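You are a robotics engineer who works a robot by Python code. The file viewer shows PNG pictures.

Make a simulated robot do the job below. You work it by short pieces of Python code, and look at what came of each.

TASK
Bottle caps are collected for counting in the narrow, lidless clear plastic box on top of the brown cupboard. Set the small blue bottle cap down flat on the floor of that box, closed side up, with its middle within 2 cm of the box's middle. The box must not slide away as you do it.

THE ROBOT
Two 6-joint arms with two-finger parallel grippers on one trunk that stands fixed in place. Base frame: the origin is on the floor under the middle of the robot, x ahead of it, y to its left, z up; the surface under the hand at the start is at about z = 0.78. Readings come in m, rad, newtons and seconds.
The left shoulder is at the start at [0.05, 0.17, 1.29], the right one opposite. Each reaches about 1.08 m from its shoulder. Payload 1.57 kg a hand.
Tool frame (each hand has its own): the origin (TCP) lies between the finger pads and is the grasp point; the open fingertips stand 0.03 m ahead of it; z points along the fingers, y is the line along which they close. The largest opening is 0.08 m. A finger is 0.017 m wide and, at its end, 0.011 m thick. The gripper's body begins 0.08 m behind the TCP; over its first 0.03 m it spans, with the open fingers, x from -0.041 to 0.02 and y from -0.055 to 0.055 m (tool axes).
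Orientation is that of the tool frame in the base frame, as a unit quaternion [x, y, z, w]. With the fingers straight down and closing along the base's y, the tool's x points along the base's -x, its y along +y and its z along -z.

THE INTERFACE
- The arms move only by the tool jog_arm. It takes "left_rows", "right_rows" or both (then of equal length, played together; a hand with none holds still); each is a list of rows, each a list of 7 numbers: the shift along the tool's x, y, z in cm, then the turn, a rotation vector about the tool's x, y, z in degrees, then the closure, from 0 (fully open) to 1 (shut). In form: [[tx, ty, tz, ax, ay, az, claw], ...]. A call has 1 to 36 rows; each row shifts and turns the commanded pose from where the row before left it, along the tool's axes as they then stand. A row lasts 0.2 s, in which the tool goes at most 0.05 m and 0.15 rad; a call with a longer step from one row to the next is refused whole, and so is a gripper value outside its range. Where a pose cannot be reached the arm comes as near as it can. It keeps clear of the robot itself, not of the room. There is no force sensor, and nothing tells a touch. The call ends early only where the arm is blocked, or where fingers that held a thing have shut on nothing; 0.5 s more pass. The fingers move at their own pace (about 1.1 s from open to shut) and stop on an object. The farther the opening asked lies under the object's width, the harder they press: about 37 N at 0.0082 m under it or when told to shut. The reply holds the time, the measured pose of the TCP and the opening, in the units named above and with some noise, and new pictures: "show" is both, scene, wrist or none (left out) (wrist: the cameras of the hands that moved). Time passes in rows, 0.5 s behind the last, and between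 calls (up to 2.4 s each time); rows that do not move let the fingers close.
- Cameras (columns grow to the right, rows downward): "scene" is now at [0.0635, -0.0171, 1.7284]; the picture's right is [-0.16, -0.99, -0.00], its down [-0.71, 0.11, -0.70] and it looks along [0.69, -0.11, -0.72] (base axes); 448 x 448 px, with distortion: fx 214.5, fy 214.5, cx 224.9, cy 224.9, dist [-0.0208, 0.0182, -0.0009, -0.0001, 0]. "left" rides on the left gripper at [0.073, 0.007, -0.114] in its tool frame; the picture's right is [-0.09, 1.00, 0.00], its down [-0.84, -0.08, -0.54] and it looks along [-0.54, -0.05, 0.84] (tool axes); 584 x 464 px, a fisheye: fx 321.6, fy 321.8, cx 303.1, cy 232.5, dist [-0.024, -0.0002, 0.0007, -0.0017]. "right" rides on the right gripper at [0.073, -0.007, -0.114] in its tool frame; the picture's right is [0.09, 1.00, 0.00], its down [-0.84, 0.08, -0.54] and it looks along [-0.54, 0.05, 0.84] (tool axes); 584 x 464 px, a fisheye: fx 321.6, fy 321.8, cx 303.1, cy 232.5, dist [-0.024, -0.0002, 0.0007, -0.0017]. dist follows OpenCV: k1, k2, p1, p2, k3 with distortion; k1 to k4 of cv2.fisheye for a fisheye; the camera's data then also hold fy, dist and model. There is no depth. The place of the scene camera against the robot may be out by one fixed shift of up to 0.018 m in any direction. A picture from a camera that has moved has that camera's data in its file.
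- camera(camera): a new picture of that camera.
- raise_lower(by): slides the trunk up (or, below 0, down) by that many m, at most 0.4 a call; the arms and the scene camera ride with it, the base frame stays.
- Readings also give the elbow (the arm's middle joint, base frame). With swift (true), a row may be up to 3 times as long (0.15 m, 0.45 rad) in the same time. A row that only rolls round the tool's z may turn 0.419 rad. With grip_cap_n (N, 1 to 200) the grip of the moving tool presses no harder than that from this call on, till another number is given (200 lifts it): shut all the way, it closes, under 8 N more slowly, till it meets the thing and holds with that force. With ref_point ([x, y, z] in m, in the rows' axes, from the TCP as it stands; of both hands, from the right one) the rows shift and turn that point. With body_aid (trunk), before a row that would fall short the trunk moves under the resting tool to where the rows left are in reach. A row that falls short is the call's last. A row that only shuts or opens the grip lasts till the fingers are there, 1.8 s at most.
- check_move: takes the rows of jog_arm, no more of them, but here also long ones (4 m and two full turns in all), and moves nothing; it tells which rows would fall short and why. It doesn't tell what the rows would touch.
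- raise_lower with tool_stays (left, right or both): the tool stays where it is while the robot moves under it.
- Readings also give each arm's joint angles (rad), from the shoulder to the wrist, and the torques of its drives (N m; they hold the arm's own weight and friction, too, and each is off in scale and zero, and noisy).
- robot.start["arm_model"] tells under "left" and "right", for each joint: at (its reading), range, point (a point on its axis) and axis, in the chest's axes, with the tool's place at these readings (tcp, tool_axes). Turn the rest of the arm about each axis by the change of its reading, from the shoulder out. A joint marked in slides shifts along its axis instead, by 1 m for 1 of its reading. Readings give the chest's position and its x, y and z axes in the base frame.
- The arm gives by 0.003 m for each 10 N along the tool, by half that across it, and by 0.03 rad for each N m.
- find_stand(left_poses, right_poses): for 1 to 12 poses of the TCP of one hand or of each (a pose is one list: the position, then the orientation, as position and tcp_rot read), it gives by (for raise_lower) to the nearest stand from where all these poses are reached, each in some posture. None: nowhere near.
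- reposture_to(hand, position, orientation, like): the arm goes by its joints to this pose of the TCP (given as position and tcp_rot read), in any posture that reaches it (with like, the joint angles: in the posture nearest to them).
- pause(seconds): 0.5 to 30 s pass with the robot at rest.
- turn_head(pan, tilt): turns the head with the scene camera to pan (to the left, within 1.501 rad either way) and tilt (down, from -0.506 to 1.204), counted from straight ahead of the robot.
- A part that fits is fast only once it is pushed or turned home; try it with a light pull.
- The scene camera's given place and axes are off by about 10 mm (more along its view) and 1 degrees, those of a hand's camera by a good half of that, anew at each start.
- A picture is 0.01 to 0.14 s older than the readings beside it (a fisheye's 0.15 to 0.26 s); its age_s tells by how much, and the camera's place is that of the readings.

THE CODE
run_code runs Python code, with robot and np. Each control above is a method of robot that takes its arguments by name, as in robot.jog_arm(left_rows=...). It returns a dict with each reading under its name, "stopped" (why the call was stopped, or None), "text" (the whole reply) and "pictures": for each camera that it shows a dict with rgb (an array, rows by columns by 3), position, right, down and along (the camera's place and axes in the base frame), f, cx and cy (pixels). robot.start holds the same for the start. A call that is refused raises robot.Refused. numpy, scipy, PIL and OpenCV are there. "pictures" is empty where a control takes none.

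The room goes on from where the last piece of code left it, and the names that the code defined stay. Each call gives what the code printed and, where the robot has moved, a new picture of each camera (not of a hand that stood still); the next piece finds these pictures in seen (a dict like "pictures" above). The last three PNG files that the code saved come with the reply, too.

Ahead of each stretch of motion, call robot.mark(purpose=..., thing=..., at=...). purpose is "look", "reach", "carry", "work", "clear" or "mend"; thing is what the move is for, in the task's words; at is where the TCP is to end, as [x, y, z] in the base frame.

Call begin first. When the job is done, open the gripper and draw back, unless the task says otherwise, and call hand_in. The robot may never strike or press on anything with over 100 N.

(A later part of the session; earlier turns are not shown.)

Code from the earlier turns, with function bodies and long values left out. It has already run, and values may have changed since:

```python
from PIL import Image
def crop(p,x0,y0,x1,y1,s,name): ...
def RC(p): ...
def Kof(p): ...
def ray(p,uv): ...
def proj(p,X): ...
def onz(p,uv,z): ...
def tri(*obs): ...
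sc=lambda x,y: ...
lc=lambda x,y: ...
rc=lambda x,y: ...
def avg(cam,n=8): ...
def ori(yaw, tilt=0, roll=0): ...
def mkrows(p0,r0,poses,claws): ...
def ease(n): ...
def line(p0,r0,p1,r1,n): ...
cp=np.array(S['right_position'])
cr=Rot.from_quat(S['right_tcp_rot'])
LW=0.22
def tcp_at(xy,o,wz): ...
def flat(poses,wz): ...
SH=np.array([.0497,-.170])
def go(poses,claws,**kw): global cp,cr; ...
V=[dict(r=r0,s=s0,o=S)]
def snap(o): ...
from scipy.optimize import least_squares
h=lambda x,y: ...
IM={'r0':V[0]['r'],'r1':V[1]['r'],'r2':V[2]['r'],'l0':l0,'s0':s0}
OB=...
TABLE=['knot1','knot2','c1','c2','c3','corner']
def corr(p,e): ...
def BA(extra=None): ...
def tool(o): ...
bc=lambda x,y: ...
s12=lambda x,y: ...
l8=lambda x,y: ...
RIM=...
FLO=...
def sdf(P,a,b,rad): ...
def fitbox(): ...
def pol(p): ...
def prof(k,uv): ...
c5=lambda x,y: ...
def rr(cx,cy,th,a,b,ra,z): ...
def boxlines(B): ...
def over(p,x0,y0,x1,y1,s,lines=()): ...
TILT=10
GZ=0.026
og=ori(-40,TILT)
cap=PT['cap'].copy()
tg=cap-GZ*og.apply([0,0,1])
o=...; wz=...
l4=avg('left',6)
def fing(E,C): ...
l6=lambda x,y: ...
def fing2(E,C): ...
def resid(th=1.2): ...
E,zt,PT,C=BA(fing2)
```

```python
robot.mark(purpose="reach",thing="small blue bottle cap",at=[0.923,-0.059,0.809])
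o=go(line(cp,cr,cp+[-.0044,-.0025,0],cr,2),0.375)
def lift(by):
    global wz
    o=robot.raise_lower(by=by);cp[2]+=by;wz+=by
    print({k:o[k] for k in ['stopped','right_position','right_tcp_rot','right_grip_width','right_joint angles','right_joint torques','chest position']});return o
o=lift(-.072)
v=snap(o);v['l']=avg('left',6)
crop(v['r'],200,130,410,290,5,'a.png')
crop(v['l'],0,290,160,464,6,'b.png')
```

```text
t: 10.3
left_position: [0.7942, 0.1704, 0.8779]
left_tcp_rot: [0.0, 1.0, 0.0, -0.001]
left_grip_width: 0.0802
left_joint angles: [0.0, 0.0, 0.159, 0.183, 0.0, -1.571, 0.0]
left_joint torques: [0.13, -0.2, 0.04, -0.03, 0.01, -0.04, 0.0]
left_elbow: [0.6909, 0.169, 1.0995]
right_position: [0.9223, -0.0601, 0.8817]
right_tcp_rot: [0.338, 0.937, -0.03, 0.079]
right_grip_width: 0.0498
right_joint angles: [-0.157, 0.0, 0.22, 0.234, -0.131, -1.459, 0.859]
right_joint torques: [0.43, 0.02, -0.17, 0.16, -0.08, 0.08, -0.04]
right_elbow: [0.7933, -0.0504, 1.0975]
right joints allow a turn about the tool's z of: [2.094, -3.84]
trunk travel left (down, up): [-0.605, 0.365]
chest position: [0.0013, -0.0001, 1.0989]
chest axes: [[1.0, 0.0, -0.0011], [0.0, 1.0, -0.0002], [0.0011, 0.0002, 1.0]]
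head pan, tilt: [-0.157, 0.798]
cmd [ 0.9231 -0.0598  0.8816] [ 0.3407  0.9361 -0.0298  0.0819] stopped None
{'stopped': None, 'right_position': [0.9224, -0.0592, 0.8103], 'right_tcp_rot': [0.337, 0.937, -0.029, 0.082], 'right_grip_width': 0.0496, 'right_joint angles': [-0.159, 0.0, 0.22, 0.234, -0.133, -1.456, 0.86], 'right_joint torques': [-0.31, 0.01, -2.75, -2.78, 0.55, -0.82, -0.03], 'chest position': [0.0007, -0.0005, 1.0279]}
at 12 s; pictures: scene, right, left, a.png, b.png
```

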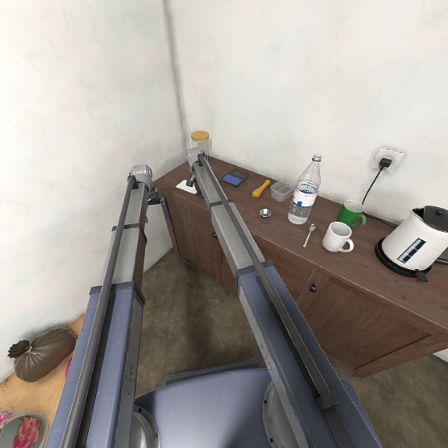

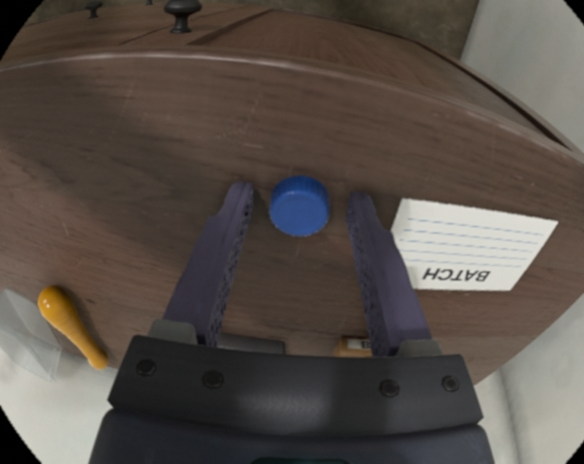

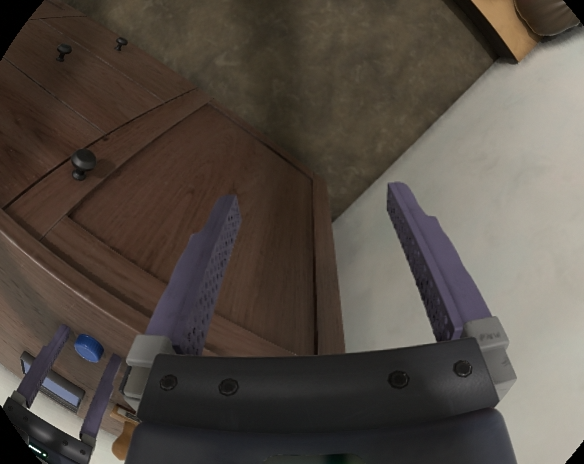

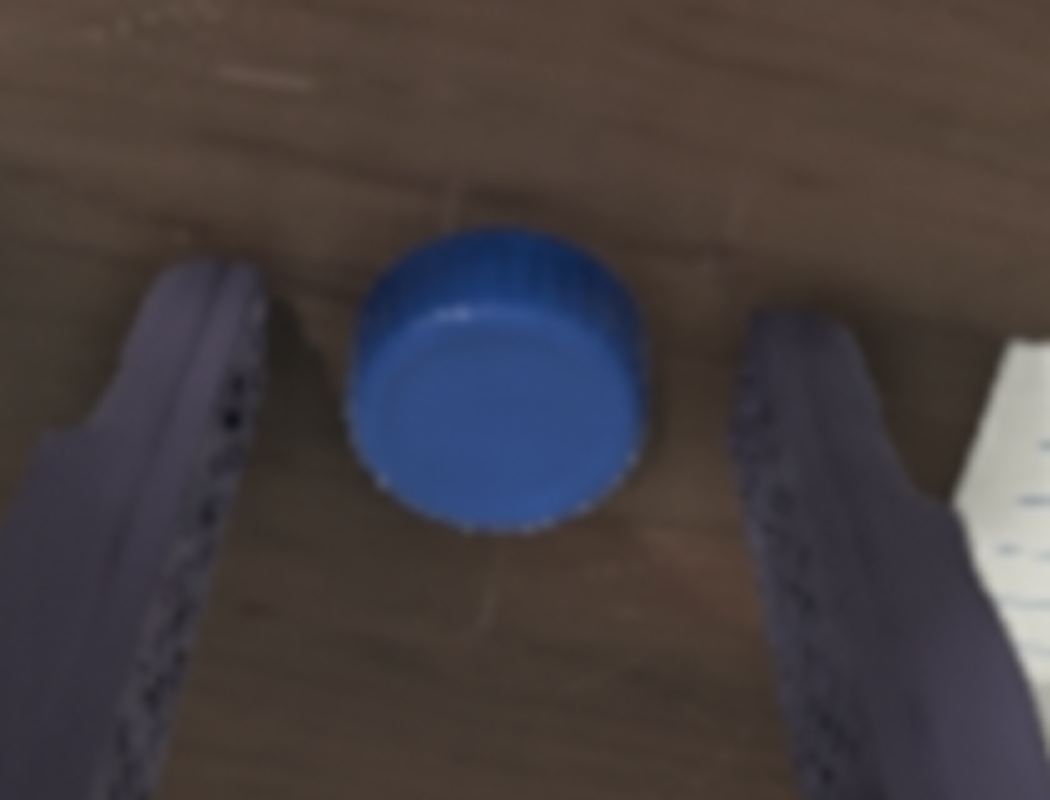

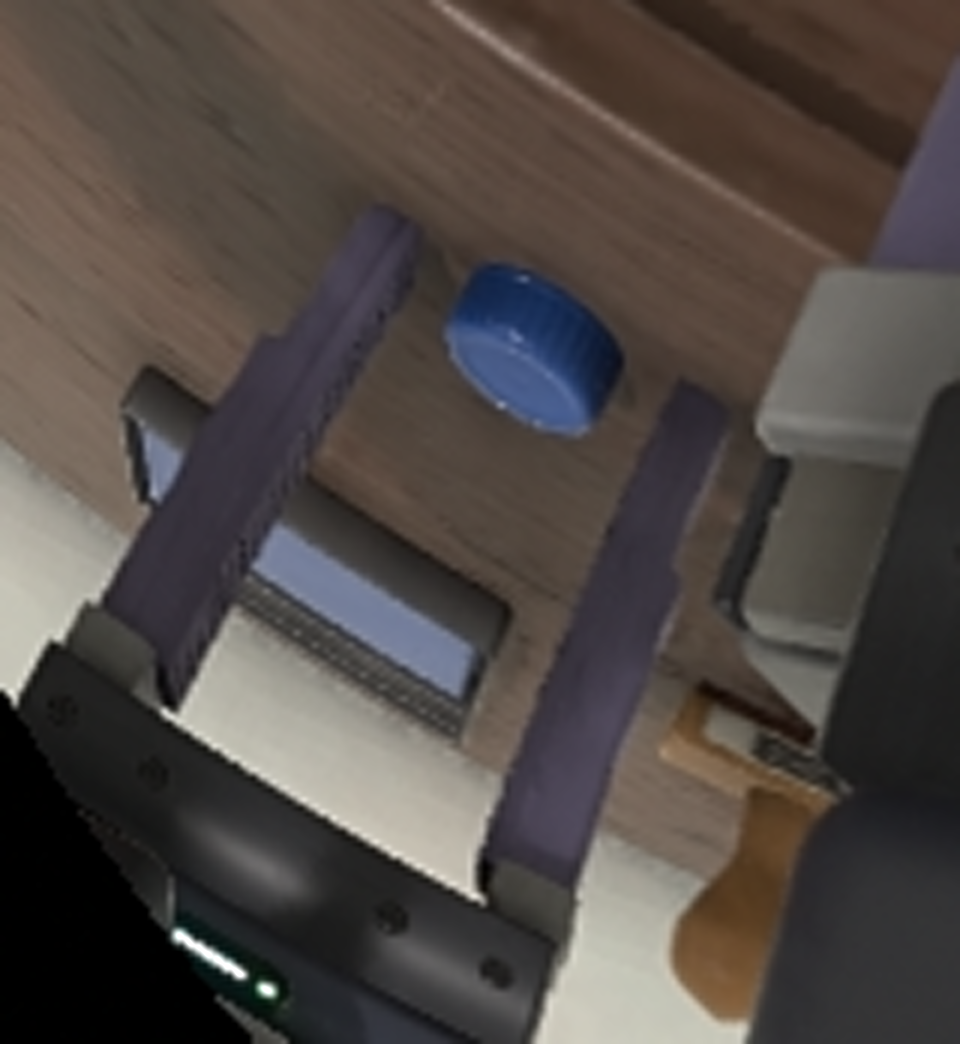

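```python
robot.mark(purpose="reach",thing="small blue bottle cap",at=[0.923,-0.059,0.812])
o=lift(.003)
o=go([(cp.copy(),cr)],1.0,grip_cap_n=15)
v=snap(o);v['l']=avg('left',6)
crop(v['r'],200,130,410,290,5,'a.png')
crop(v['l'],0,290,160,464,6,'b.png')
```

```text
{'stopped': None, 'right_position': [0.9213, -0.0602, 0.8138], 'right_tcp_rot': [0.338, 0.937, -0.03, 0.08], 'right_grip_width': 0.0499, 'right_joint angles': [-0.159, 0.0, 0.218, 0.234, -0.131, -1.459, 0.859], 'right_joint torques': [0.35, 0.0, 0.39, 0.37, -0.14, 0.01, 0.0], 'chest position': [0.001, -0.0002, 1.0297]}
t: 13.9
left_position: [0.793, 0.1711, 0.8086]
left_tcp_rot: [0.0, 1.0, 0.0, -0.001]
left_grip_width: 0.0802
left_joint angles: [0.0, 0.0, 0.159, 0.183, 0.0, -1.571, 0.0]
left_joint torques: [0.2, -0.2, -0.3, 0.14, 0.0, -0.07, 0.0]
left_elbow: [0.6932, 0.1683, 1.0322]
right_position: [0.9215, -0.0601, 0.8138]
right_tcp_rot: [0.338, 0.937, -0.032, 0.08]
right_grip_width: 0.0311
right_joint angles: [-0.159, 0.0, 0.22, 0.234, -0.133, -1.463, 0.859]
right_joint torques: [0.34, 0.0, 0.19, -0.13, -0.1, 0.07, 0.0]
right_elbow: [0.7913, -0.0504, 1.0304]
right joints allow a turn about the tool's z of: [2.094, -3.84]
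trunk travel left (down, up): [-0.536, 0.434]
chest position: [0.0011, -0.0002, 1.0299]
chest axes: [[1.0, 0.0, -0.0011], [0.0, 1.0, -0.0002], [0.0011, 0.0002, 1.0]]
head pan, tilt: [-0.157, 0.798]
cmd [ 0.9231 -0.0598  0.8126] [ 0.3407  0.9361 -0.0298  0.0819] stopped None
at 14 s; pictures: scene, right, a.png, b.png
```

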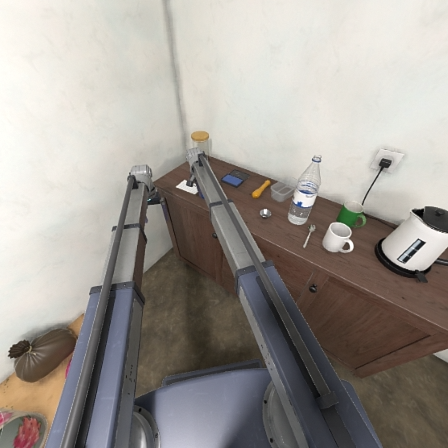

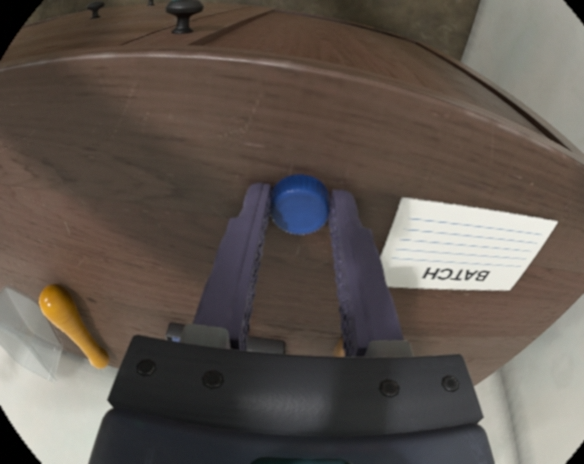

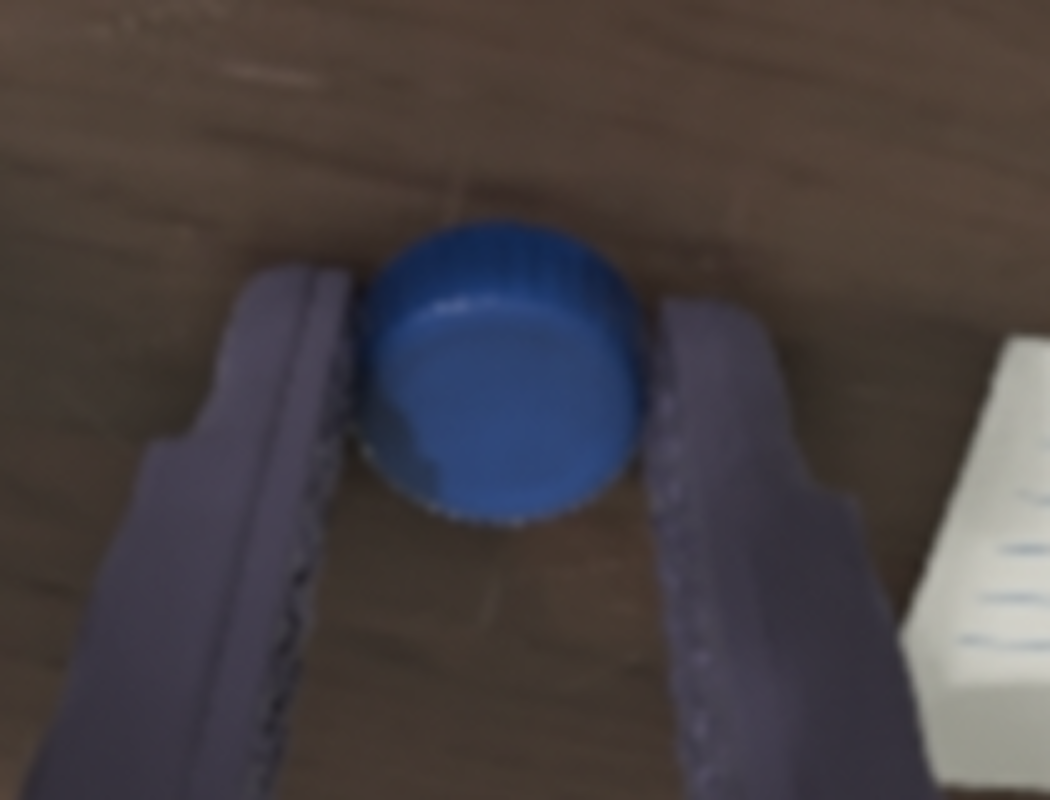

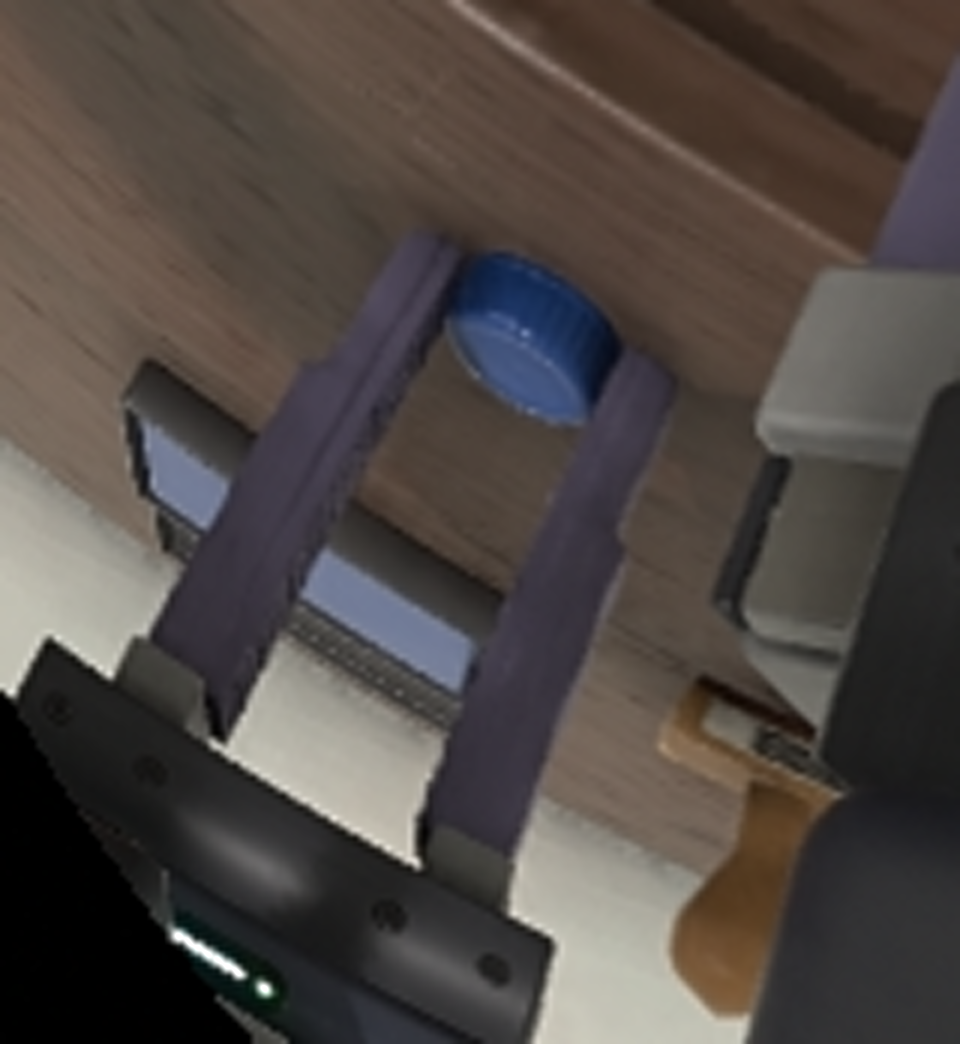

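```python
GR=dict(cp=cp.copy(),wz=wz,v=v)
IM['r6']=V[6]['r'];IM['l6']=V[6]['l']
r5=lambda x,y:(200+(x+.5)/5-.5,130+(y+.5)/5-.5)
l6b=lambda x,y:((x+.5)/6-.5,290+(y+.5)/6-.5)
OB['cap']['r6']=r5(503,408);OB['cap']['l6']=l6b(520,366);OB['c1']['r6']=r5(1011,335);OB['c2']['r6']=(558,220.5);OB['c3']['r6']=(513,289.5)
for k in ['l4','r1']: OB['b2'].pop(k,None)
def fing3(E,C):
    return fing2(E,C)+[(tri((C['r6'],OB['c1']['r6']),(C['r3'],OB['c1']['r3']),(C['r2'],OB['c1']['r2']))[0][2]*0)]
E,zt,PT,C=BA(fing2);resid();print(PT['cap'])
RIM2=RIM+[('r3',h(*u)) for u in [(132,372),(150,362),(185,374),(208,390),(217,430),(135,415)]]
FLO2=FLO+[('r3',h(*u)) for u in [(182,333),(215,342),(235,370),(236,420),(172,400),(178,440),(205,455)]]
RIM_,FLO_=RIM,FLO;RIM,FLO=RIM2,FLO2
BX=fitbox()
def tang(k,uv,c):
    o,d=ray(C[k],uv);t=((c-o[:2])@d[:2])/(d[:2]@d[:2]);X=o+t*d;return np.linalg.norm(X[:2]-c),X[2]
SIL=[('r0',h(*u)) for u in [(570,600),(575,530),(731,590),(718,525)]]+[('r1',h(290,287)),('r1',h(322,265)),('r2',h(150,146)),('r2',h(200,128)),('r3',h(22,388)),('s0',s12(437,500)),('s0',s12(650,550))]
so=least_squares(lambda x:[(tang(k,u,x[:2])[0]-x[2])*1000 for k,u in SIL],[.7,-.465,.043]);print('bottle',so.x,so.fun);BOT=so.x[:2]
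print([prof('r1',h(*u)) for u in [(146,611),(152,520),(167,450),(187,390),(220,345),(230,572),(280,548)]])
print('box',pol(BX),'bottle',pol(BOT))
print('back edge',[onz(C['r3'],h(*u),zt) for u in [(20,428),(300,483),(600,528),(845,562)]])
L=boxlines(BX)
Image.fromarray(np.vstack([np.hstack([over(C['r2'],60,90,200,230,4,L),over(corr(V[6]['s'],E['s']),255,150,325,220,8,L)]),np.hstack([over(C['r3'],40,150,152,262,5,L),over(C['r4'],0,230,112,342,5,L)])])).save('a.png')
```

```text
rms 1.222362660038942 zt 0.7763025892698356 0.001672048610867562
{'r': array([ 0.002 , -0.0001, -0.0049,  0.0039, -0.0019, -0.0022]), 'l': array([-0.0029, -0.0002, -0.0062, -0.0079, -0.0107, -0.0047]), 's': array([ 0.0033,  0.0079, -0.0028, -0.006 ,  0.009 ,  0.0046])} [0.0008 0.0009 0.002  0.0024 0.0021 0.0023]
corner r0 [1.3625 0.4915]
c1 r2 [-0.9728 -1.0687]
c3 r6 [-1.7108 -0.2926]
c4 r2 [-1.2477  0.1906]
[ 0.9272 -0.0629  0.7867]
[ 0.8792 -0.4685 -0.9971  0.057   0.0781  0.0433  0.0251  0.0709  0.0343
  0.0205] -57.12833349828182 rms mm 1.776213812116869
bottle [ 0.6994 -0.4655  0.044 ] [ 0.2367  0.0559 -0.2613  0.2137 -0.1144 -0.352   1.3928 -2.5033  0.6023
  0.4883  0.2414]
[(np.float64(1.084), 0.0015), (np.float64(1.057), 0.0141), (np.float64(1.031), 0.0262), (np.float64(1.006), 0.0371), (np.float64(0.975), 0.0422), (np.float64(1.052), 0.0178), (np.float64(1.031), 0.0286)]
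box (0.8815, -19.79) bottle (0.7137, -24.46)
back edge [array([ 0.7124, -0.7603,  0.7763]), array([ 1.0043, -0.4681,  0.7763]), array([ 1.2078, -0.2601,  0.7763]), array([ 1.3927, -0.0817,  0.7763])]
at 14 s; pictures: a.png
```

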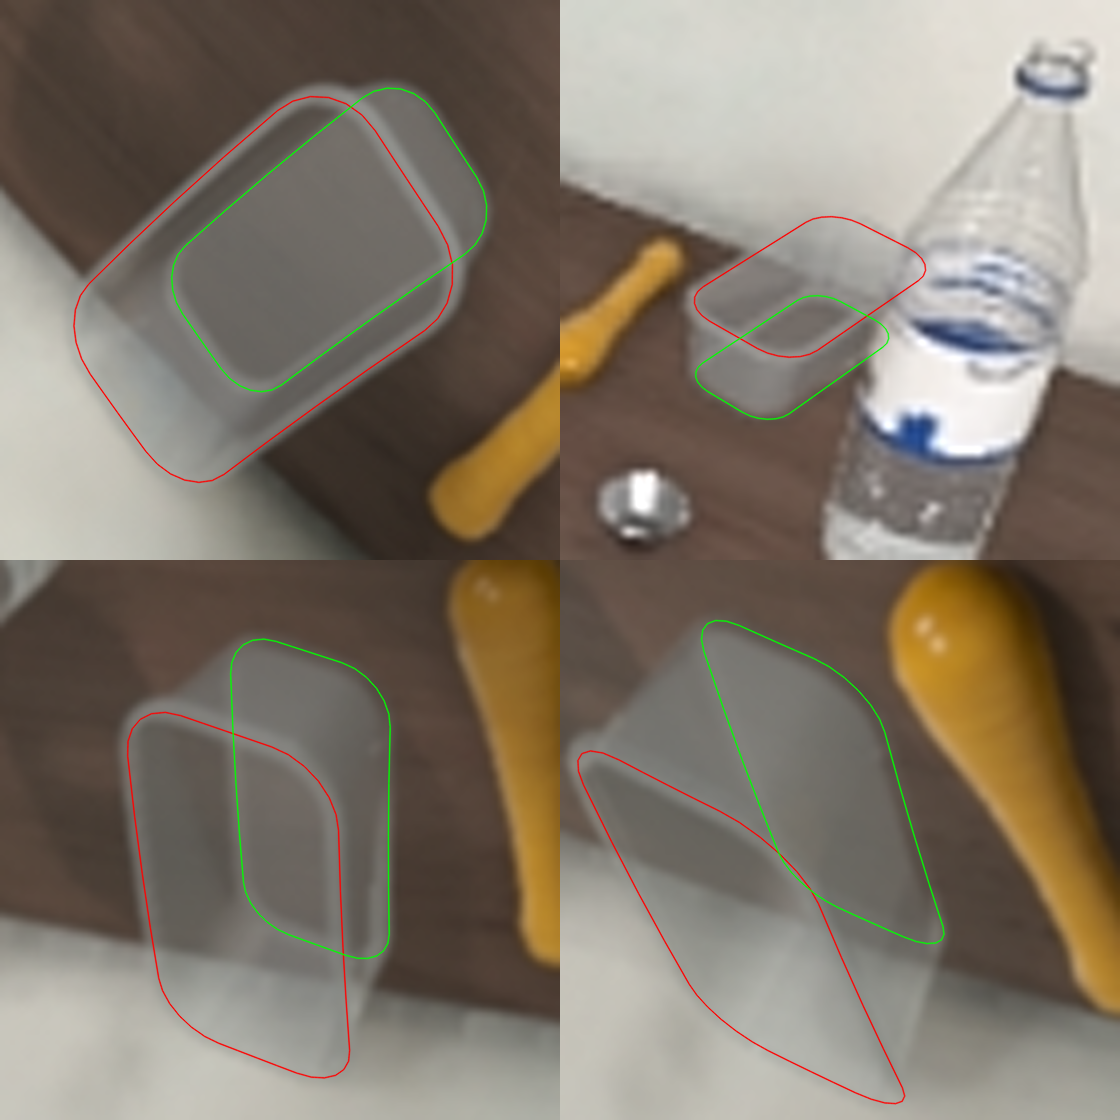

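```python
CAPT=np.array([.001,0,.027])
def pose_box(yaw,roll,dl,ds,tilt=TILT):
    o_=ori(yaw,tilt,roll);th=BX[2];ul=np.array([np.cos(th),np.sin(th)]);us=np.array([-ul[1],ul[0]])
    c=np.r_[BX[:2]+dl*ul+ds*us,zt+.0075];return c-o_.apply(CAPT),o_
def margins(p,o_,w=.039):
    th=BX[2];Rm=np.array([[np.cos(th),-np.sin(th)],[np.sin(th),np.cos(th)]])
    pts=np.array([[sx*hw,sy*(w/2+t),z] for z,t,hw in [(.03,.011,.0085),(.008,.0135,.009),(-.015,.016,.01),(-.03,.0165,.0105)] for sx in(-1,1) for sy in(-1,1)])
    X=p+o_.apply(pts);f=np.clip((X[:,2]-zt)/BX[3],0,1);Q=(X[:,:2]-BX[:2])@Rm
    m=np.array([-sdf(q,*(BX[7:10]*(1-g)+BX[4:7]*g))-.002 for q,g in zip(Q,f)])
    W=p-LW*o_.apply([0,0,1]);u=(W[:2]-SH);Rr=np.linalg.norm(u);u/=Rr;b=BOT-SH
    return dict(left=round(m[Q[:,1]>0].min()*1000,1),right=round(m[Q[:,1]<0].min()*1000,1),reach=round(Rr,4),bottle=round((abs(u[0]*b[1]-u[1]*b[0])-.029-.040)*1000,1))
for yaw in (-110,-115,-120,-125):
    for roll in (0,2,-2):
        for dl in (-.004,-.008):
            print(yaw,roll,dl,{k:float(x) for k,x in margins(*pose_box(yaw,roll,dl,-.002)).items()})
```

```text
-110 0 -0.004 {'left': 6.2, 'right': 5.0, 'reach': 0.8783, 'bottle': 23.6}
-110 0 -0.008 {'left': 6.2, 'right': 5.0, 'reach': 0.8753, 'bottle': 25.7}
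-110 2 -0.004 {'left': 5.2, 'right': 5.2, 'reach': 0.8869, 'bottle': 23.3}
-110 2 -0.008 {'left': 5.2, 'right': 5.2, 'reach': 0.8839, 'bottle': 25.3}
-110 -2 -0.004 {'left': 7.3, 'right': 4.7, 'reach': 0.8697, 'bottle': 24.0}
-110 -2 -0.008 {'left': 7.3, 'right': 4.7, 'reach': 0.8667, 'bottle': 26.1}
-115 0 -0.004 {'left': 7.9, 'right': 6.7, 'reach': 0.882, 'bottle': 23.4}
-115 0 -0.008 {'left': 7.9, 'right': 6.7, 'reach': 0.8789, 'bottle': 25.4}
-115 2 -0.004 {'left': 7.0, 'right': 7.0, 'reach': 0.8905, 'bottle': 22.4}
-115 2 -0.008 {'left': 7.0, 'right': 7.0, 'reach': 0.8874, 'bottle': 24.4}
-115 -2 -0.004 {'left': 8.7, 'right': 6.4, 'reach': 0.8734, 'bottle': 24.3}
-115 -2 -0.008 {'left': 8.7, 'right': 6.4, 'reach': 0.8704, 'bottle': 26.4}
-120 0 -0.004 {'left': 9.8, 'right': 8.6, 'reach': 0.8856, 'bottle': 22.8}
-120 0 -0.008 {'left': 9.8, 'right': 8.6, 'reach': 0.8825, 'bottle': 24.9}
-120 2 -0.004 {'left': 9.1, 'right': 8.9, 'reach': 0.894, 'bottle': 21.3}
-120 2 -0.008 {'left': 9.1, 'right': 8.9, 'reach': 0.8909, 'bottle': 23.3}
-120 -2 -0.004 {'left': 10.5, 'right': 8.3, 'reach': 0.8771, 'bottle': 24.4}
-120 -2 -0.008 {'left': 10.5, 'right': 8.3, 'reach': 0.8741, 'bottle': 26.5}
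-125 0 -0.004 {'left': 11.9, 'right': 10.6, 'reach': 0.8891, 'bottle': 22.1}
-125 0 -0.008 {'left': 11.9, 'right': 10.6, 'reach': 0.886, 'bottle': 24.1}
-125 2 -0.004 {'left': 11.4, 'right': 10.9, 'reach': 0.8973, 'bottle': 19.9}
-125 2 -0.008 {'left': 11.4, 'right': 10.9, 'reach': 0.8942, 'bottle': 22.0}
-125 -2 -0.004 {'left': 12.5, 'right': 10.3, 'reach': 0.8809, 'bottle': 24.2}
-125 -2 -0.008 {'left': 12.5, 'right': 10.3, 'reach': 0.8778, 'bottle': 26.2}
at 14 s; pictures: none, as the robot has not moved
```

```python
pb,ob=pose_box(-119,-2.5,-.007,-.0015)
print(pb,margins(pb,ob))
robot.mark(purpose="carry",thing="small blue bottle cap",at=[float(x) for x in np.round([pb[0],pb[1],.815],3)])
o=lift(.09)
assert o['right_grip_width']>.028
o=go(flat(line(cp,cr,pb,ob,16),wz),1.0)
if o:
    v=snap(o);Cn=corr(v['r'],E['r'])
    crop(v['r'],0,0,584,464,2,'a.png')
    Image.fromarray(over(Cn,130,50,470,330,3,boxlines(BX))).save('b.png')
    crop(v['s'],220,130,370,280,6,'c.png')
```

```text
[ 0.8749 -0.4596  0.8105] {'left': np.float64(9.8), 'right': np.float64(8.3), 'reach': np.float64(0.8723), 'bottle': np.float64(26.6)}
{'stopped': None, 'right_position': [0.9223, -0.059, 0.9039], 'right_tcp_rot': [0.338, 0.937, -0.032, 0.08], 'right_grip_width': 0.0311, 'right_joint angles': [-0.159, 0.0, 0.22, 0.234, -0.133, -1.463, 0.859], 'right_joint torques': [0.41, 0.03, -0.25, 0.17, -0.04, 0.0, -0.02], 'chest position': [0.0011, -0.0002, 1.1219]}
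t: 19.5
left_position: [0.793, 0.1699, 0.8983]
left_tcp_rot: [0.0, 1.0, 0.001, -0.001]
left_grip_width: 0.0802
left_joint angles: [0.0, 0.0, 0.159, 0.183, 0.0, -1.571, 0.0]
left_joint torques: [0.15, -0.24, -0.23, 0.02, 0.0, -0.04, 0.0]
left_elbow: [0.6928, 0.1728, 1.1194]
right_position: [0.8749, -0.4598, 0.903]
right_tcp_rot: [0.857, 0.507, -0.065, 0.063]
right_grip_width: 0.0311
right_joint angles: [0.293, 0.0, 0.234, 0.237, -0.182, -1.564, 1.782]
right_joint torques: [-0.66, 0.0, -0.39, -0.43, -0.14, -0.03, 0.06]
right_elbow: [0.789, -0.3923, 1.1204]
right joints allow a turn about the tool's z of: [1.222, -4.712]
trunk travel left (down, up): [-0.626, 0.344]
chest position: [0.0019, -0.0002, 1.1203]
chest axes: [[1.0, 0.0, -0.0011], [0.0, 1.0, 0.0004], [0.0011, -0.0004, 1.0]]
head pan, tilt: [-0.157, 0.798]
cmd [ 0.8749 -0.4596  0.9028] [ 0.8572  0.5071 -0.064   0.0629] stopped None
at 20 s; pictures: scene, right, left, a.png, b.png, c.png
```

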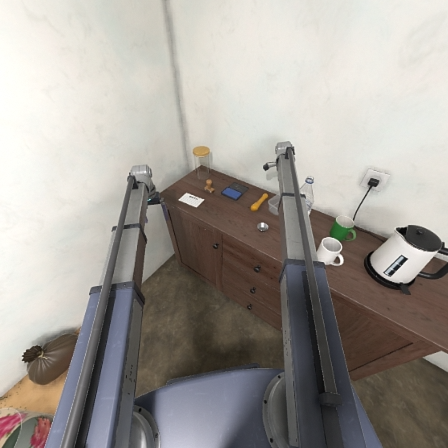

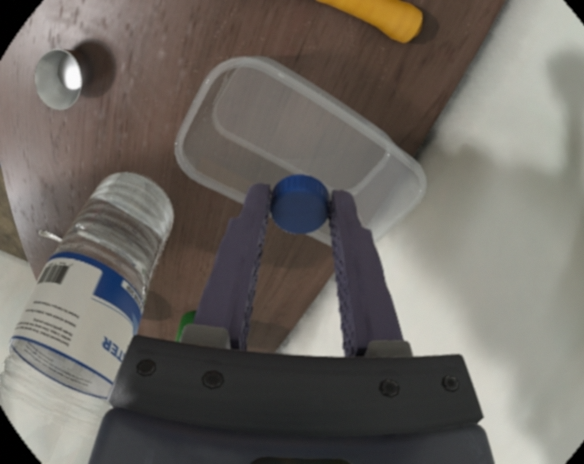

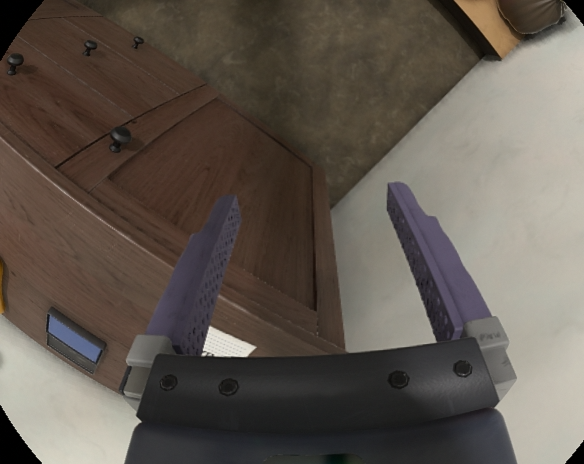

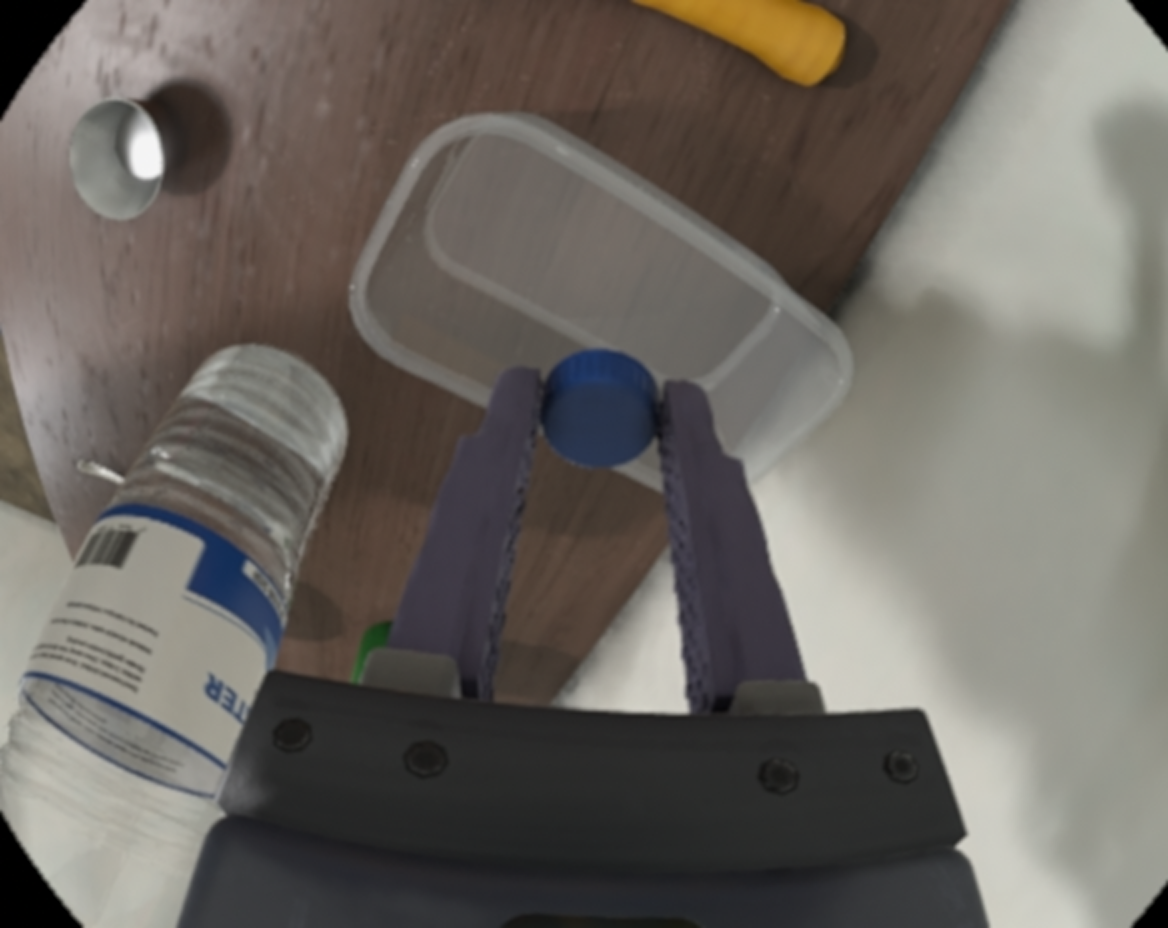

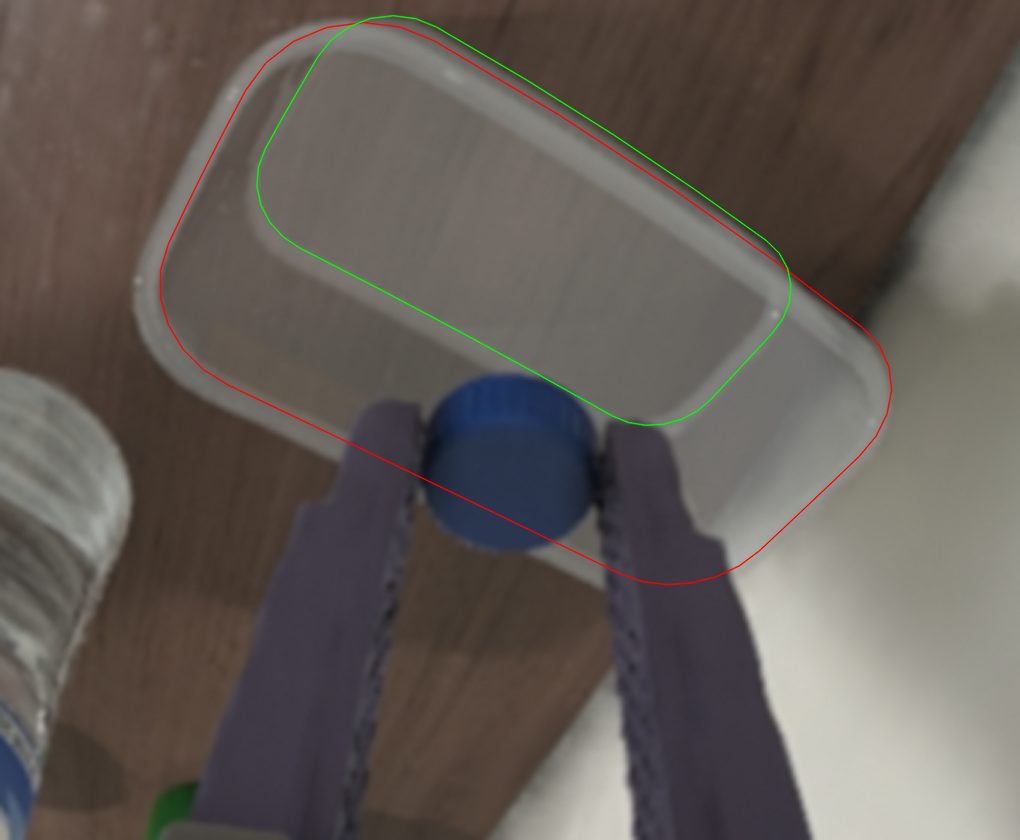

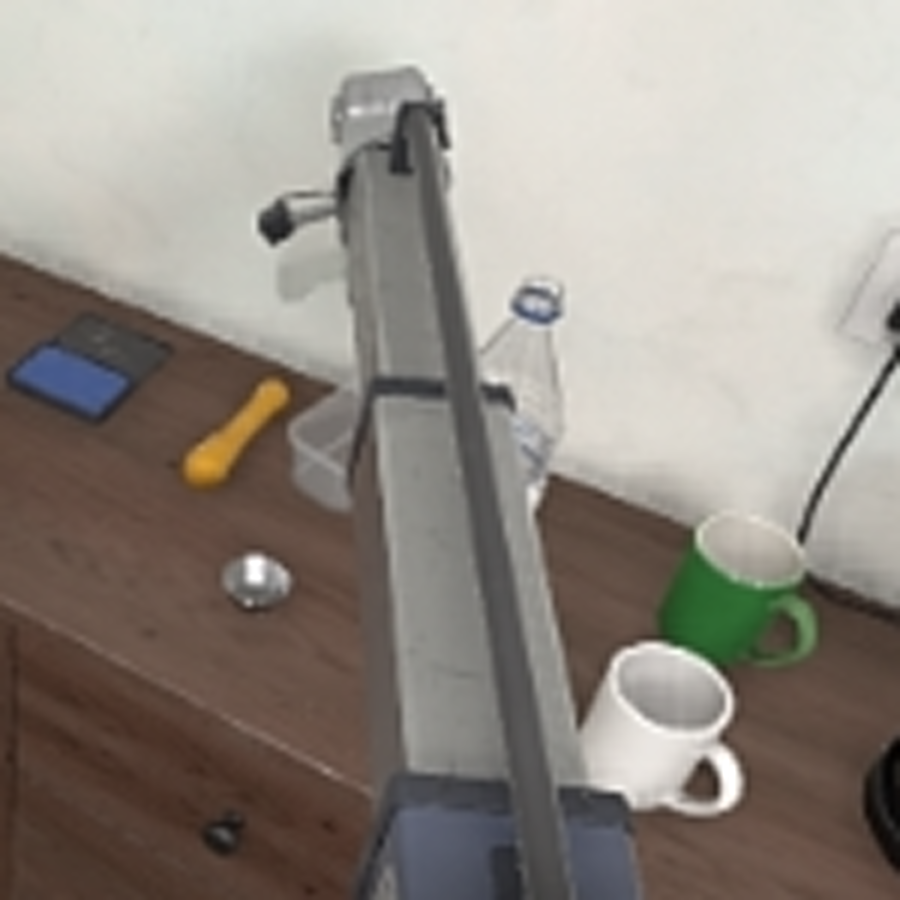

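```python
C['r7']=Cn
b3=lambda x,y:(130+(x+.5)/3-.5,50+(y+.5)/3-.5)
R7=[b3(*u) for u in [(150,280),(190,180),(235,97),(290,45),(350,35),(450,75),(600,165),(750,265),(850,345),(876,400),(830,480),(760,550),(170,360),(230,402),(320,445),(570,555)]]
F7=[b3(*u) for u in [(250,190),(270,130),(272,250),(350,295),(450,347),(700,425),(745,375),(782,310)]]
def refit(cam,RR,FF,B0):
    def f(x):
        B=B0.copy();B[:4]=x[:4];th=B[2];Rm=np.array([[np.cos(th),-np.sin(th)],[np.sin(th),np.cos(th)]])
        A=np.array([onz(cam,u,zt+B[3])[:2] for u in RR]);D=np.array([onz(cam,u,zt+.001)[:2] for u in FF])
        return np.r_[sdf((A-B[:2])@Rm,*B[4:7]),sdf((D-B[:2])@Rm,*B[7:10])]*1000
    so=least_squares(f,B0[:4],x_scale=.01);B=B0.copy();B[:4]=so.x;print(B[:4],np.degrees(B[2]),so.fun.round(1));return B
BX0=BX.copy();BX=refit(Cn,R7,F7,BX0)
p_,r_=tool(v['o'])
print('cap top px',proj(Cn,p_+r_.apply([0,0,.0225])),'seen',r5(503,408))
pl=p_.copy();pl[2]=pb[2]
print(margins(pl,r_), 'cap-box',(pl+r_.apply(CAPT))[:2]-BX[:2])
SIL2=SIL+[('r7',h(*u)) for u in [(100,520),(50,615),(283,625),(318,520)]]
so=least_squares(lambda x:[(tang(k,u,x[:2])[0]-x[2])*1000 for k,u in SIL2],[.7,-.465,.043]);print('bottle',so.x,so.fun)
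print(cp,GR['cp'],wz,GR['wz'])
```

```text
[ 0.8755 -0.4709 -0.9886  0.0559] -56.644359149233715 [ 1.1  1.7  1.2  2.1  1.5  0.4  0.3  0.2 -1.1 -0.4  0.2  0.9  0.9 -0.1
  0.2 -1.7 -0.2  1.2  0.3  1.   1.2  3.7  3.   0.6]
cap top px [[301.6979 211.2323]] seen (300.2, 211.2)
{'left': np.float64(5.5), 'right': np.float64(12.9), 'reach': np.float64(0.8727), 'bottle': np.float64(26.7)} cap-box [-0.0014  0.0073]
bottle [ 0.699  -0.4652  0.0437] [ 0.9053  0.7248 -0.4137  0.0609  0.0717 -0.1652  2.0494 -1.8404  1.3426
  0.6825  0.6087 -0.5295 -0.1691 -1.6368 -1.6912]
[ 0.8749 -0.4596  0.9028] [ 0.9231 -0.0598  0.8126] 1.1193 1.0292999999999999
at 20 s; pictures: none, as the robot has not moved
```

```python
robot.mark(purpose="carry",thing="small blue bottle cap",at=[0.872,-0.4615,0.816])
o=go(line(cp,cr,cp+[-.0028,-.0019,0],cr,2),1.0)
if o:
    o=lift(-.0865)
    v=snap(o);Cn=corr(v['r'],E['r'])
    crop(v['r'],0,0,584,464,2,'a.png')
    Image.fromarray(over(Cn,100,50,520,380,3,boxlines(BX))).save('b.png')
    v['l']=avg('left',6)
    crop(v['s'],220,110,370,260,6,'c.png')
```

```text
t: 20.4
left_position: [0.793, 0.17, 0.8983]
left_tcp_rot: [0.0, 1.0, 0.001, -0.001]
left_grip_width: 0.0802
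left_joint angles: [0.0, 0.0, 0.159, 0.183, 0.0, -1.571, 0.0]
left_joint torques: [0.15, -0.19, -0.18, 0.08, 0.0, -0.04, 0.0]
left_elbow: [0.6928, 0.1728, 1.1194]
right_position: [0.8716, -0.4603, 0.9018]
right_tcp_rot: [0.857, 0.507, -0.065, 0.063]
right_grip_width: 0.0311
right_joint angles: [0.295, 0.0, 0.232, 0.236, -0.182, -1.564, 1.778]
right_joint torques: [-0.02, 0.02, 0.17, 0.19, -0.18, -0.05, 0.02]
right_elbow: [0.7861, -0.3924, 1.1226]
right joints allow a turn about the tool's z of: [1.222, -4.712]
trunk travel left (down, up): [-0.626, 0.344]
chest position: [0.0019, -0.0002, 1.1203]
chest axes: [[1.0, 0.0, -0.0011], [0.0, 1.0, 0.0004], [0.0011, -0.0004, 1.0]]
head pan, tilt: [-0.157, 0.798]
cmd [ 0.8721 -0.4615  0.9028] [ 0.8572  0.5071 -0.064   0.0629] stopped None
{'stopped': None, 'right_position': [0.8715, -0.4603, 0.8155], 'right_tcp_rot': [0.857, 0.507, -0.065, 0.063], 'right_grip_width': 0.0312, 'right_joint angles': [0.295, 0.0, 0.232, 0.236, -0.182, -1.564, 1.78], 'right_joint torques': [0.52, 0.03, -0.33, -0.32, -0.06, 0.09, -0.01], 'chest position': [0.0018, -0.0005, 1.0327]}
at 22 s; pictures: scene, right, left, a.png, b.png, c.png
```

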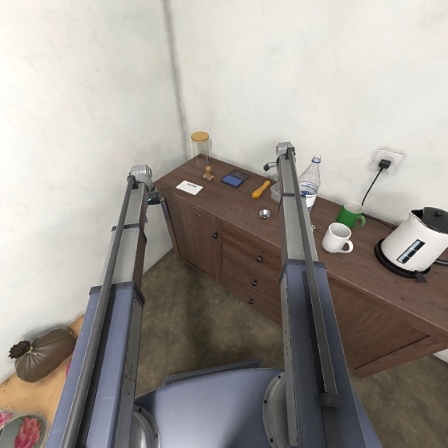

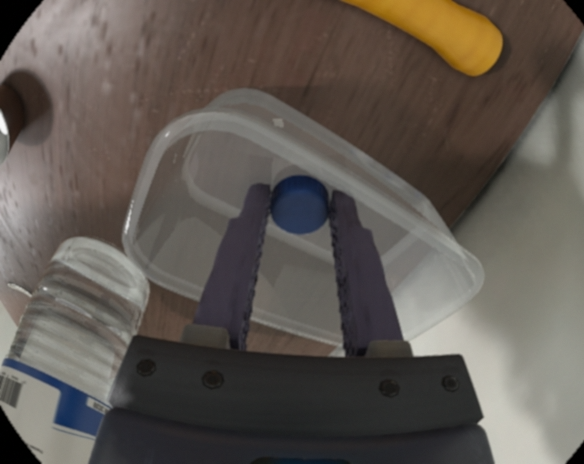

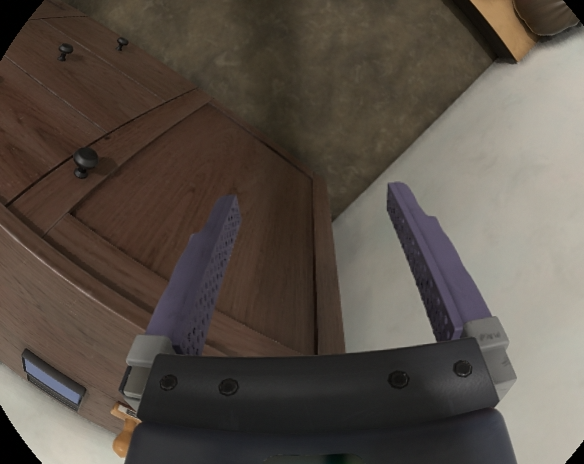

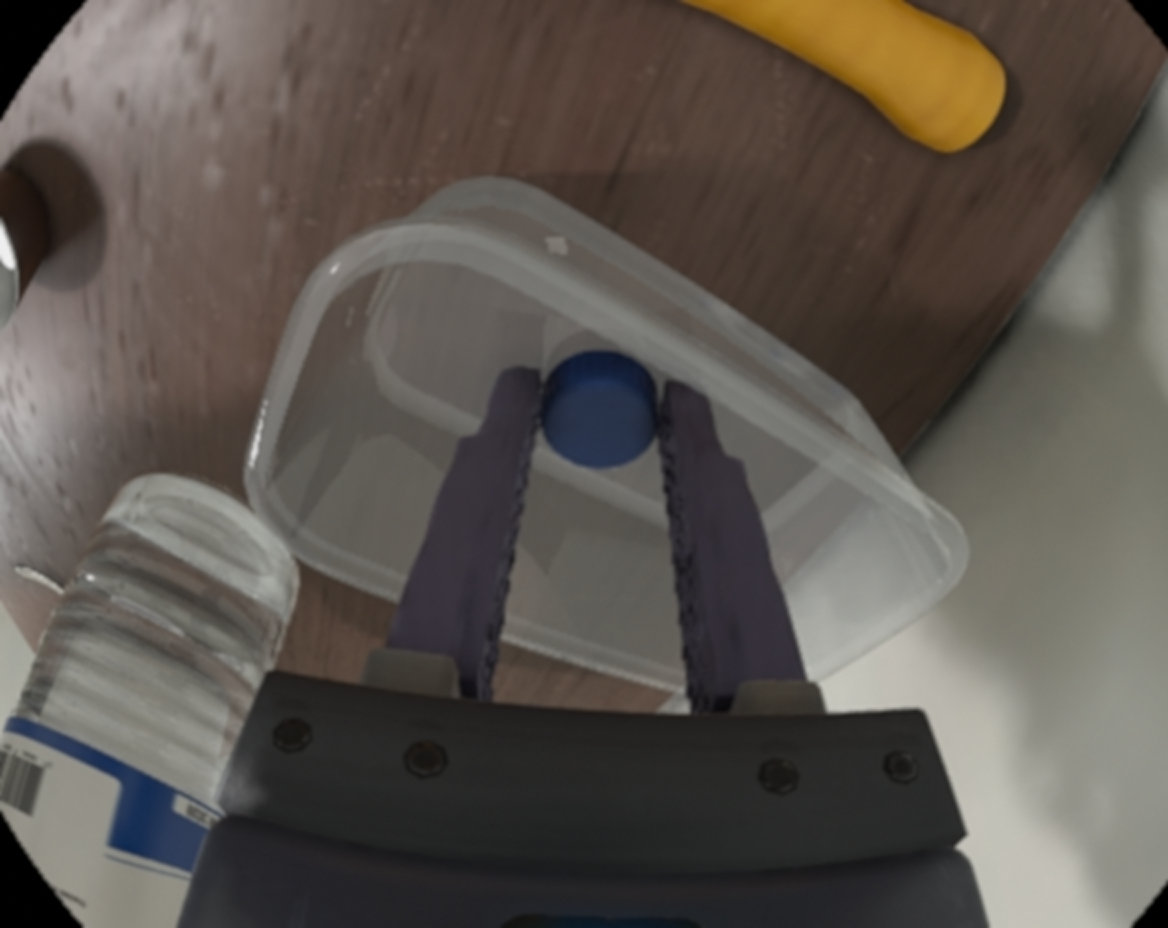

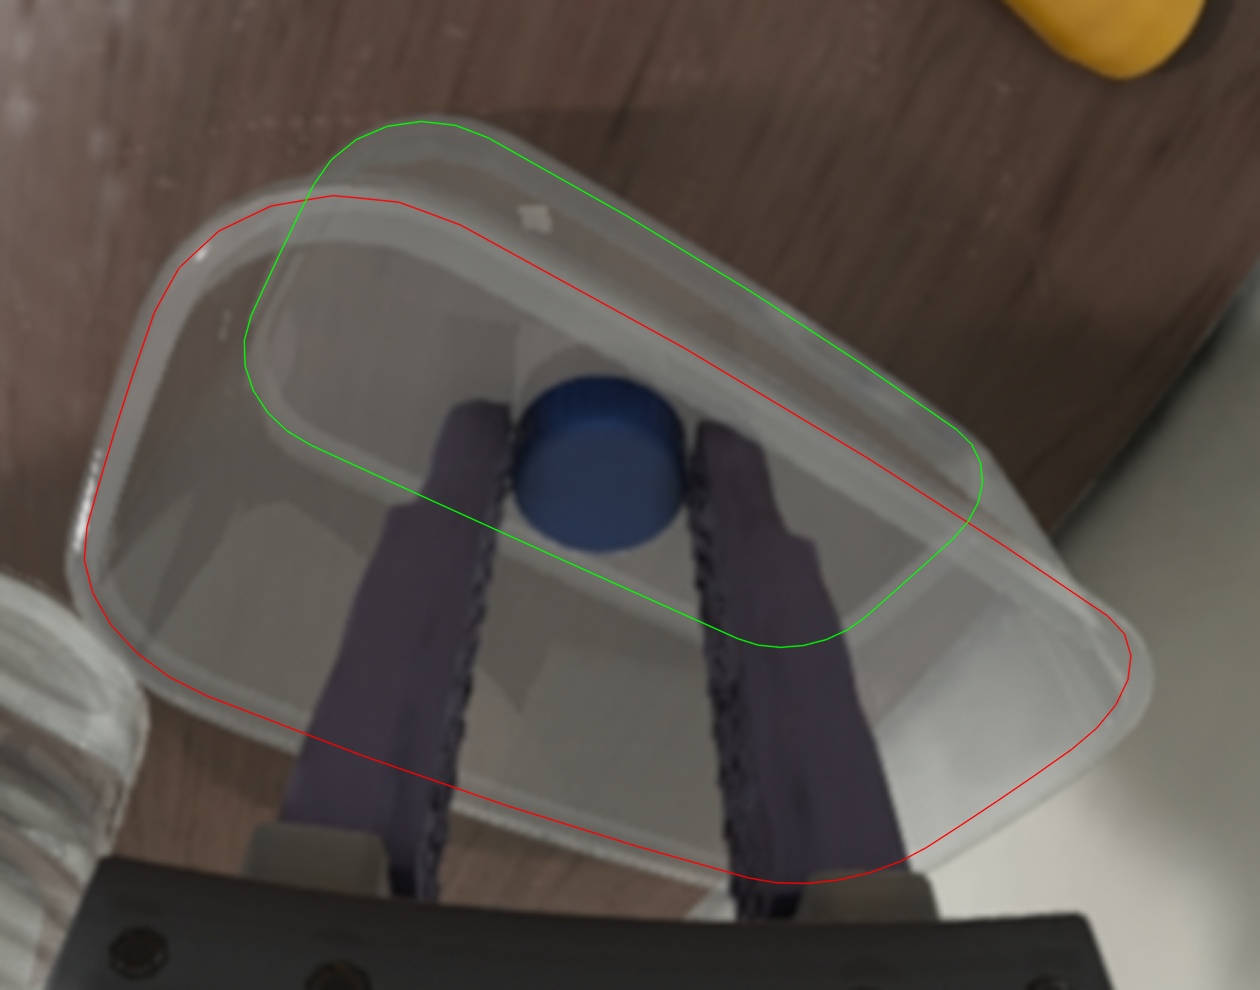

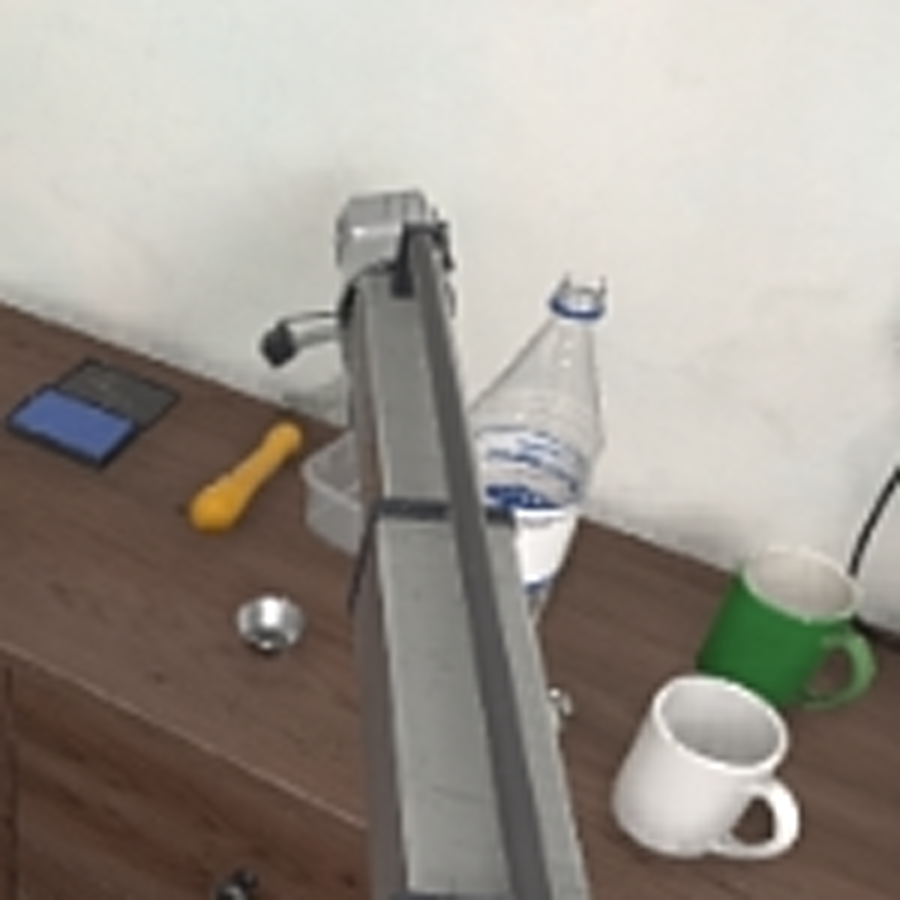

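```python
o=lift(-.0015)
v=snap(o)
Image.fromarray(np.vstack([over(V[-2]['r'],230,150,380,250,6),over(V[-1]['r'],230,150,380,250,6)])).save('a.png')
```

```text
{'stopped': None, 'right_position': [0.8713, -0.4603, 0.8154], 'right_tcp_rot': [0.857, 0.507, -0.065, 0.063], 'right_grip_width': 0.0311, 'right_joint angles': [0.295, 0.0, 0.232, 0.237, -0.182, -1.564, 1.778], 'right_joint torques': [-0.08, 0.0, -2.1, -2.18, 0.23, -0.58, 0.0], 'chest position': [-0.0002, 0.0009, 1.0306]}
at 23 s; pictures: scene, a.png
```

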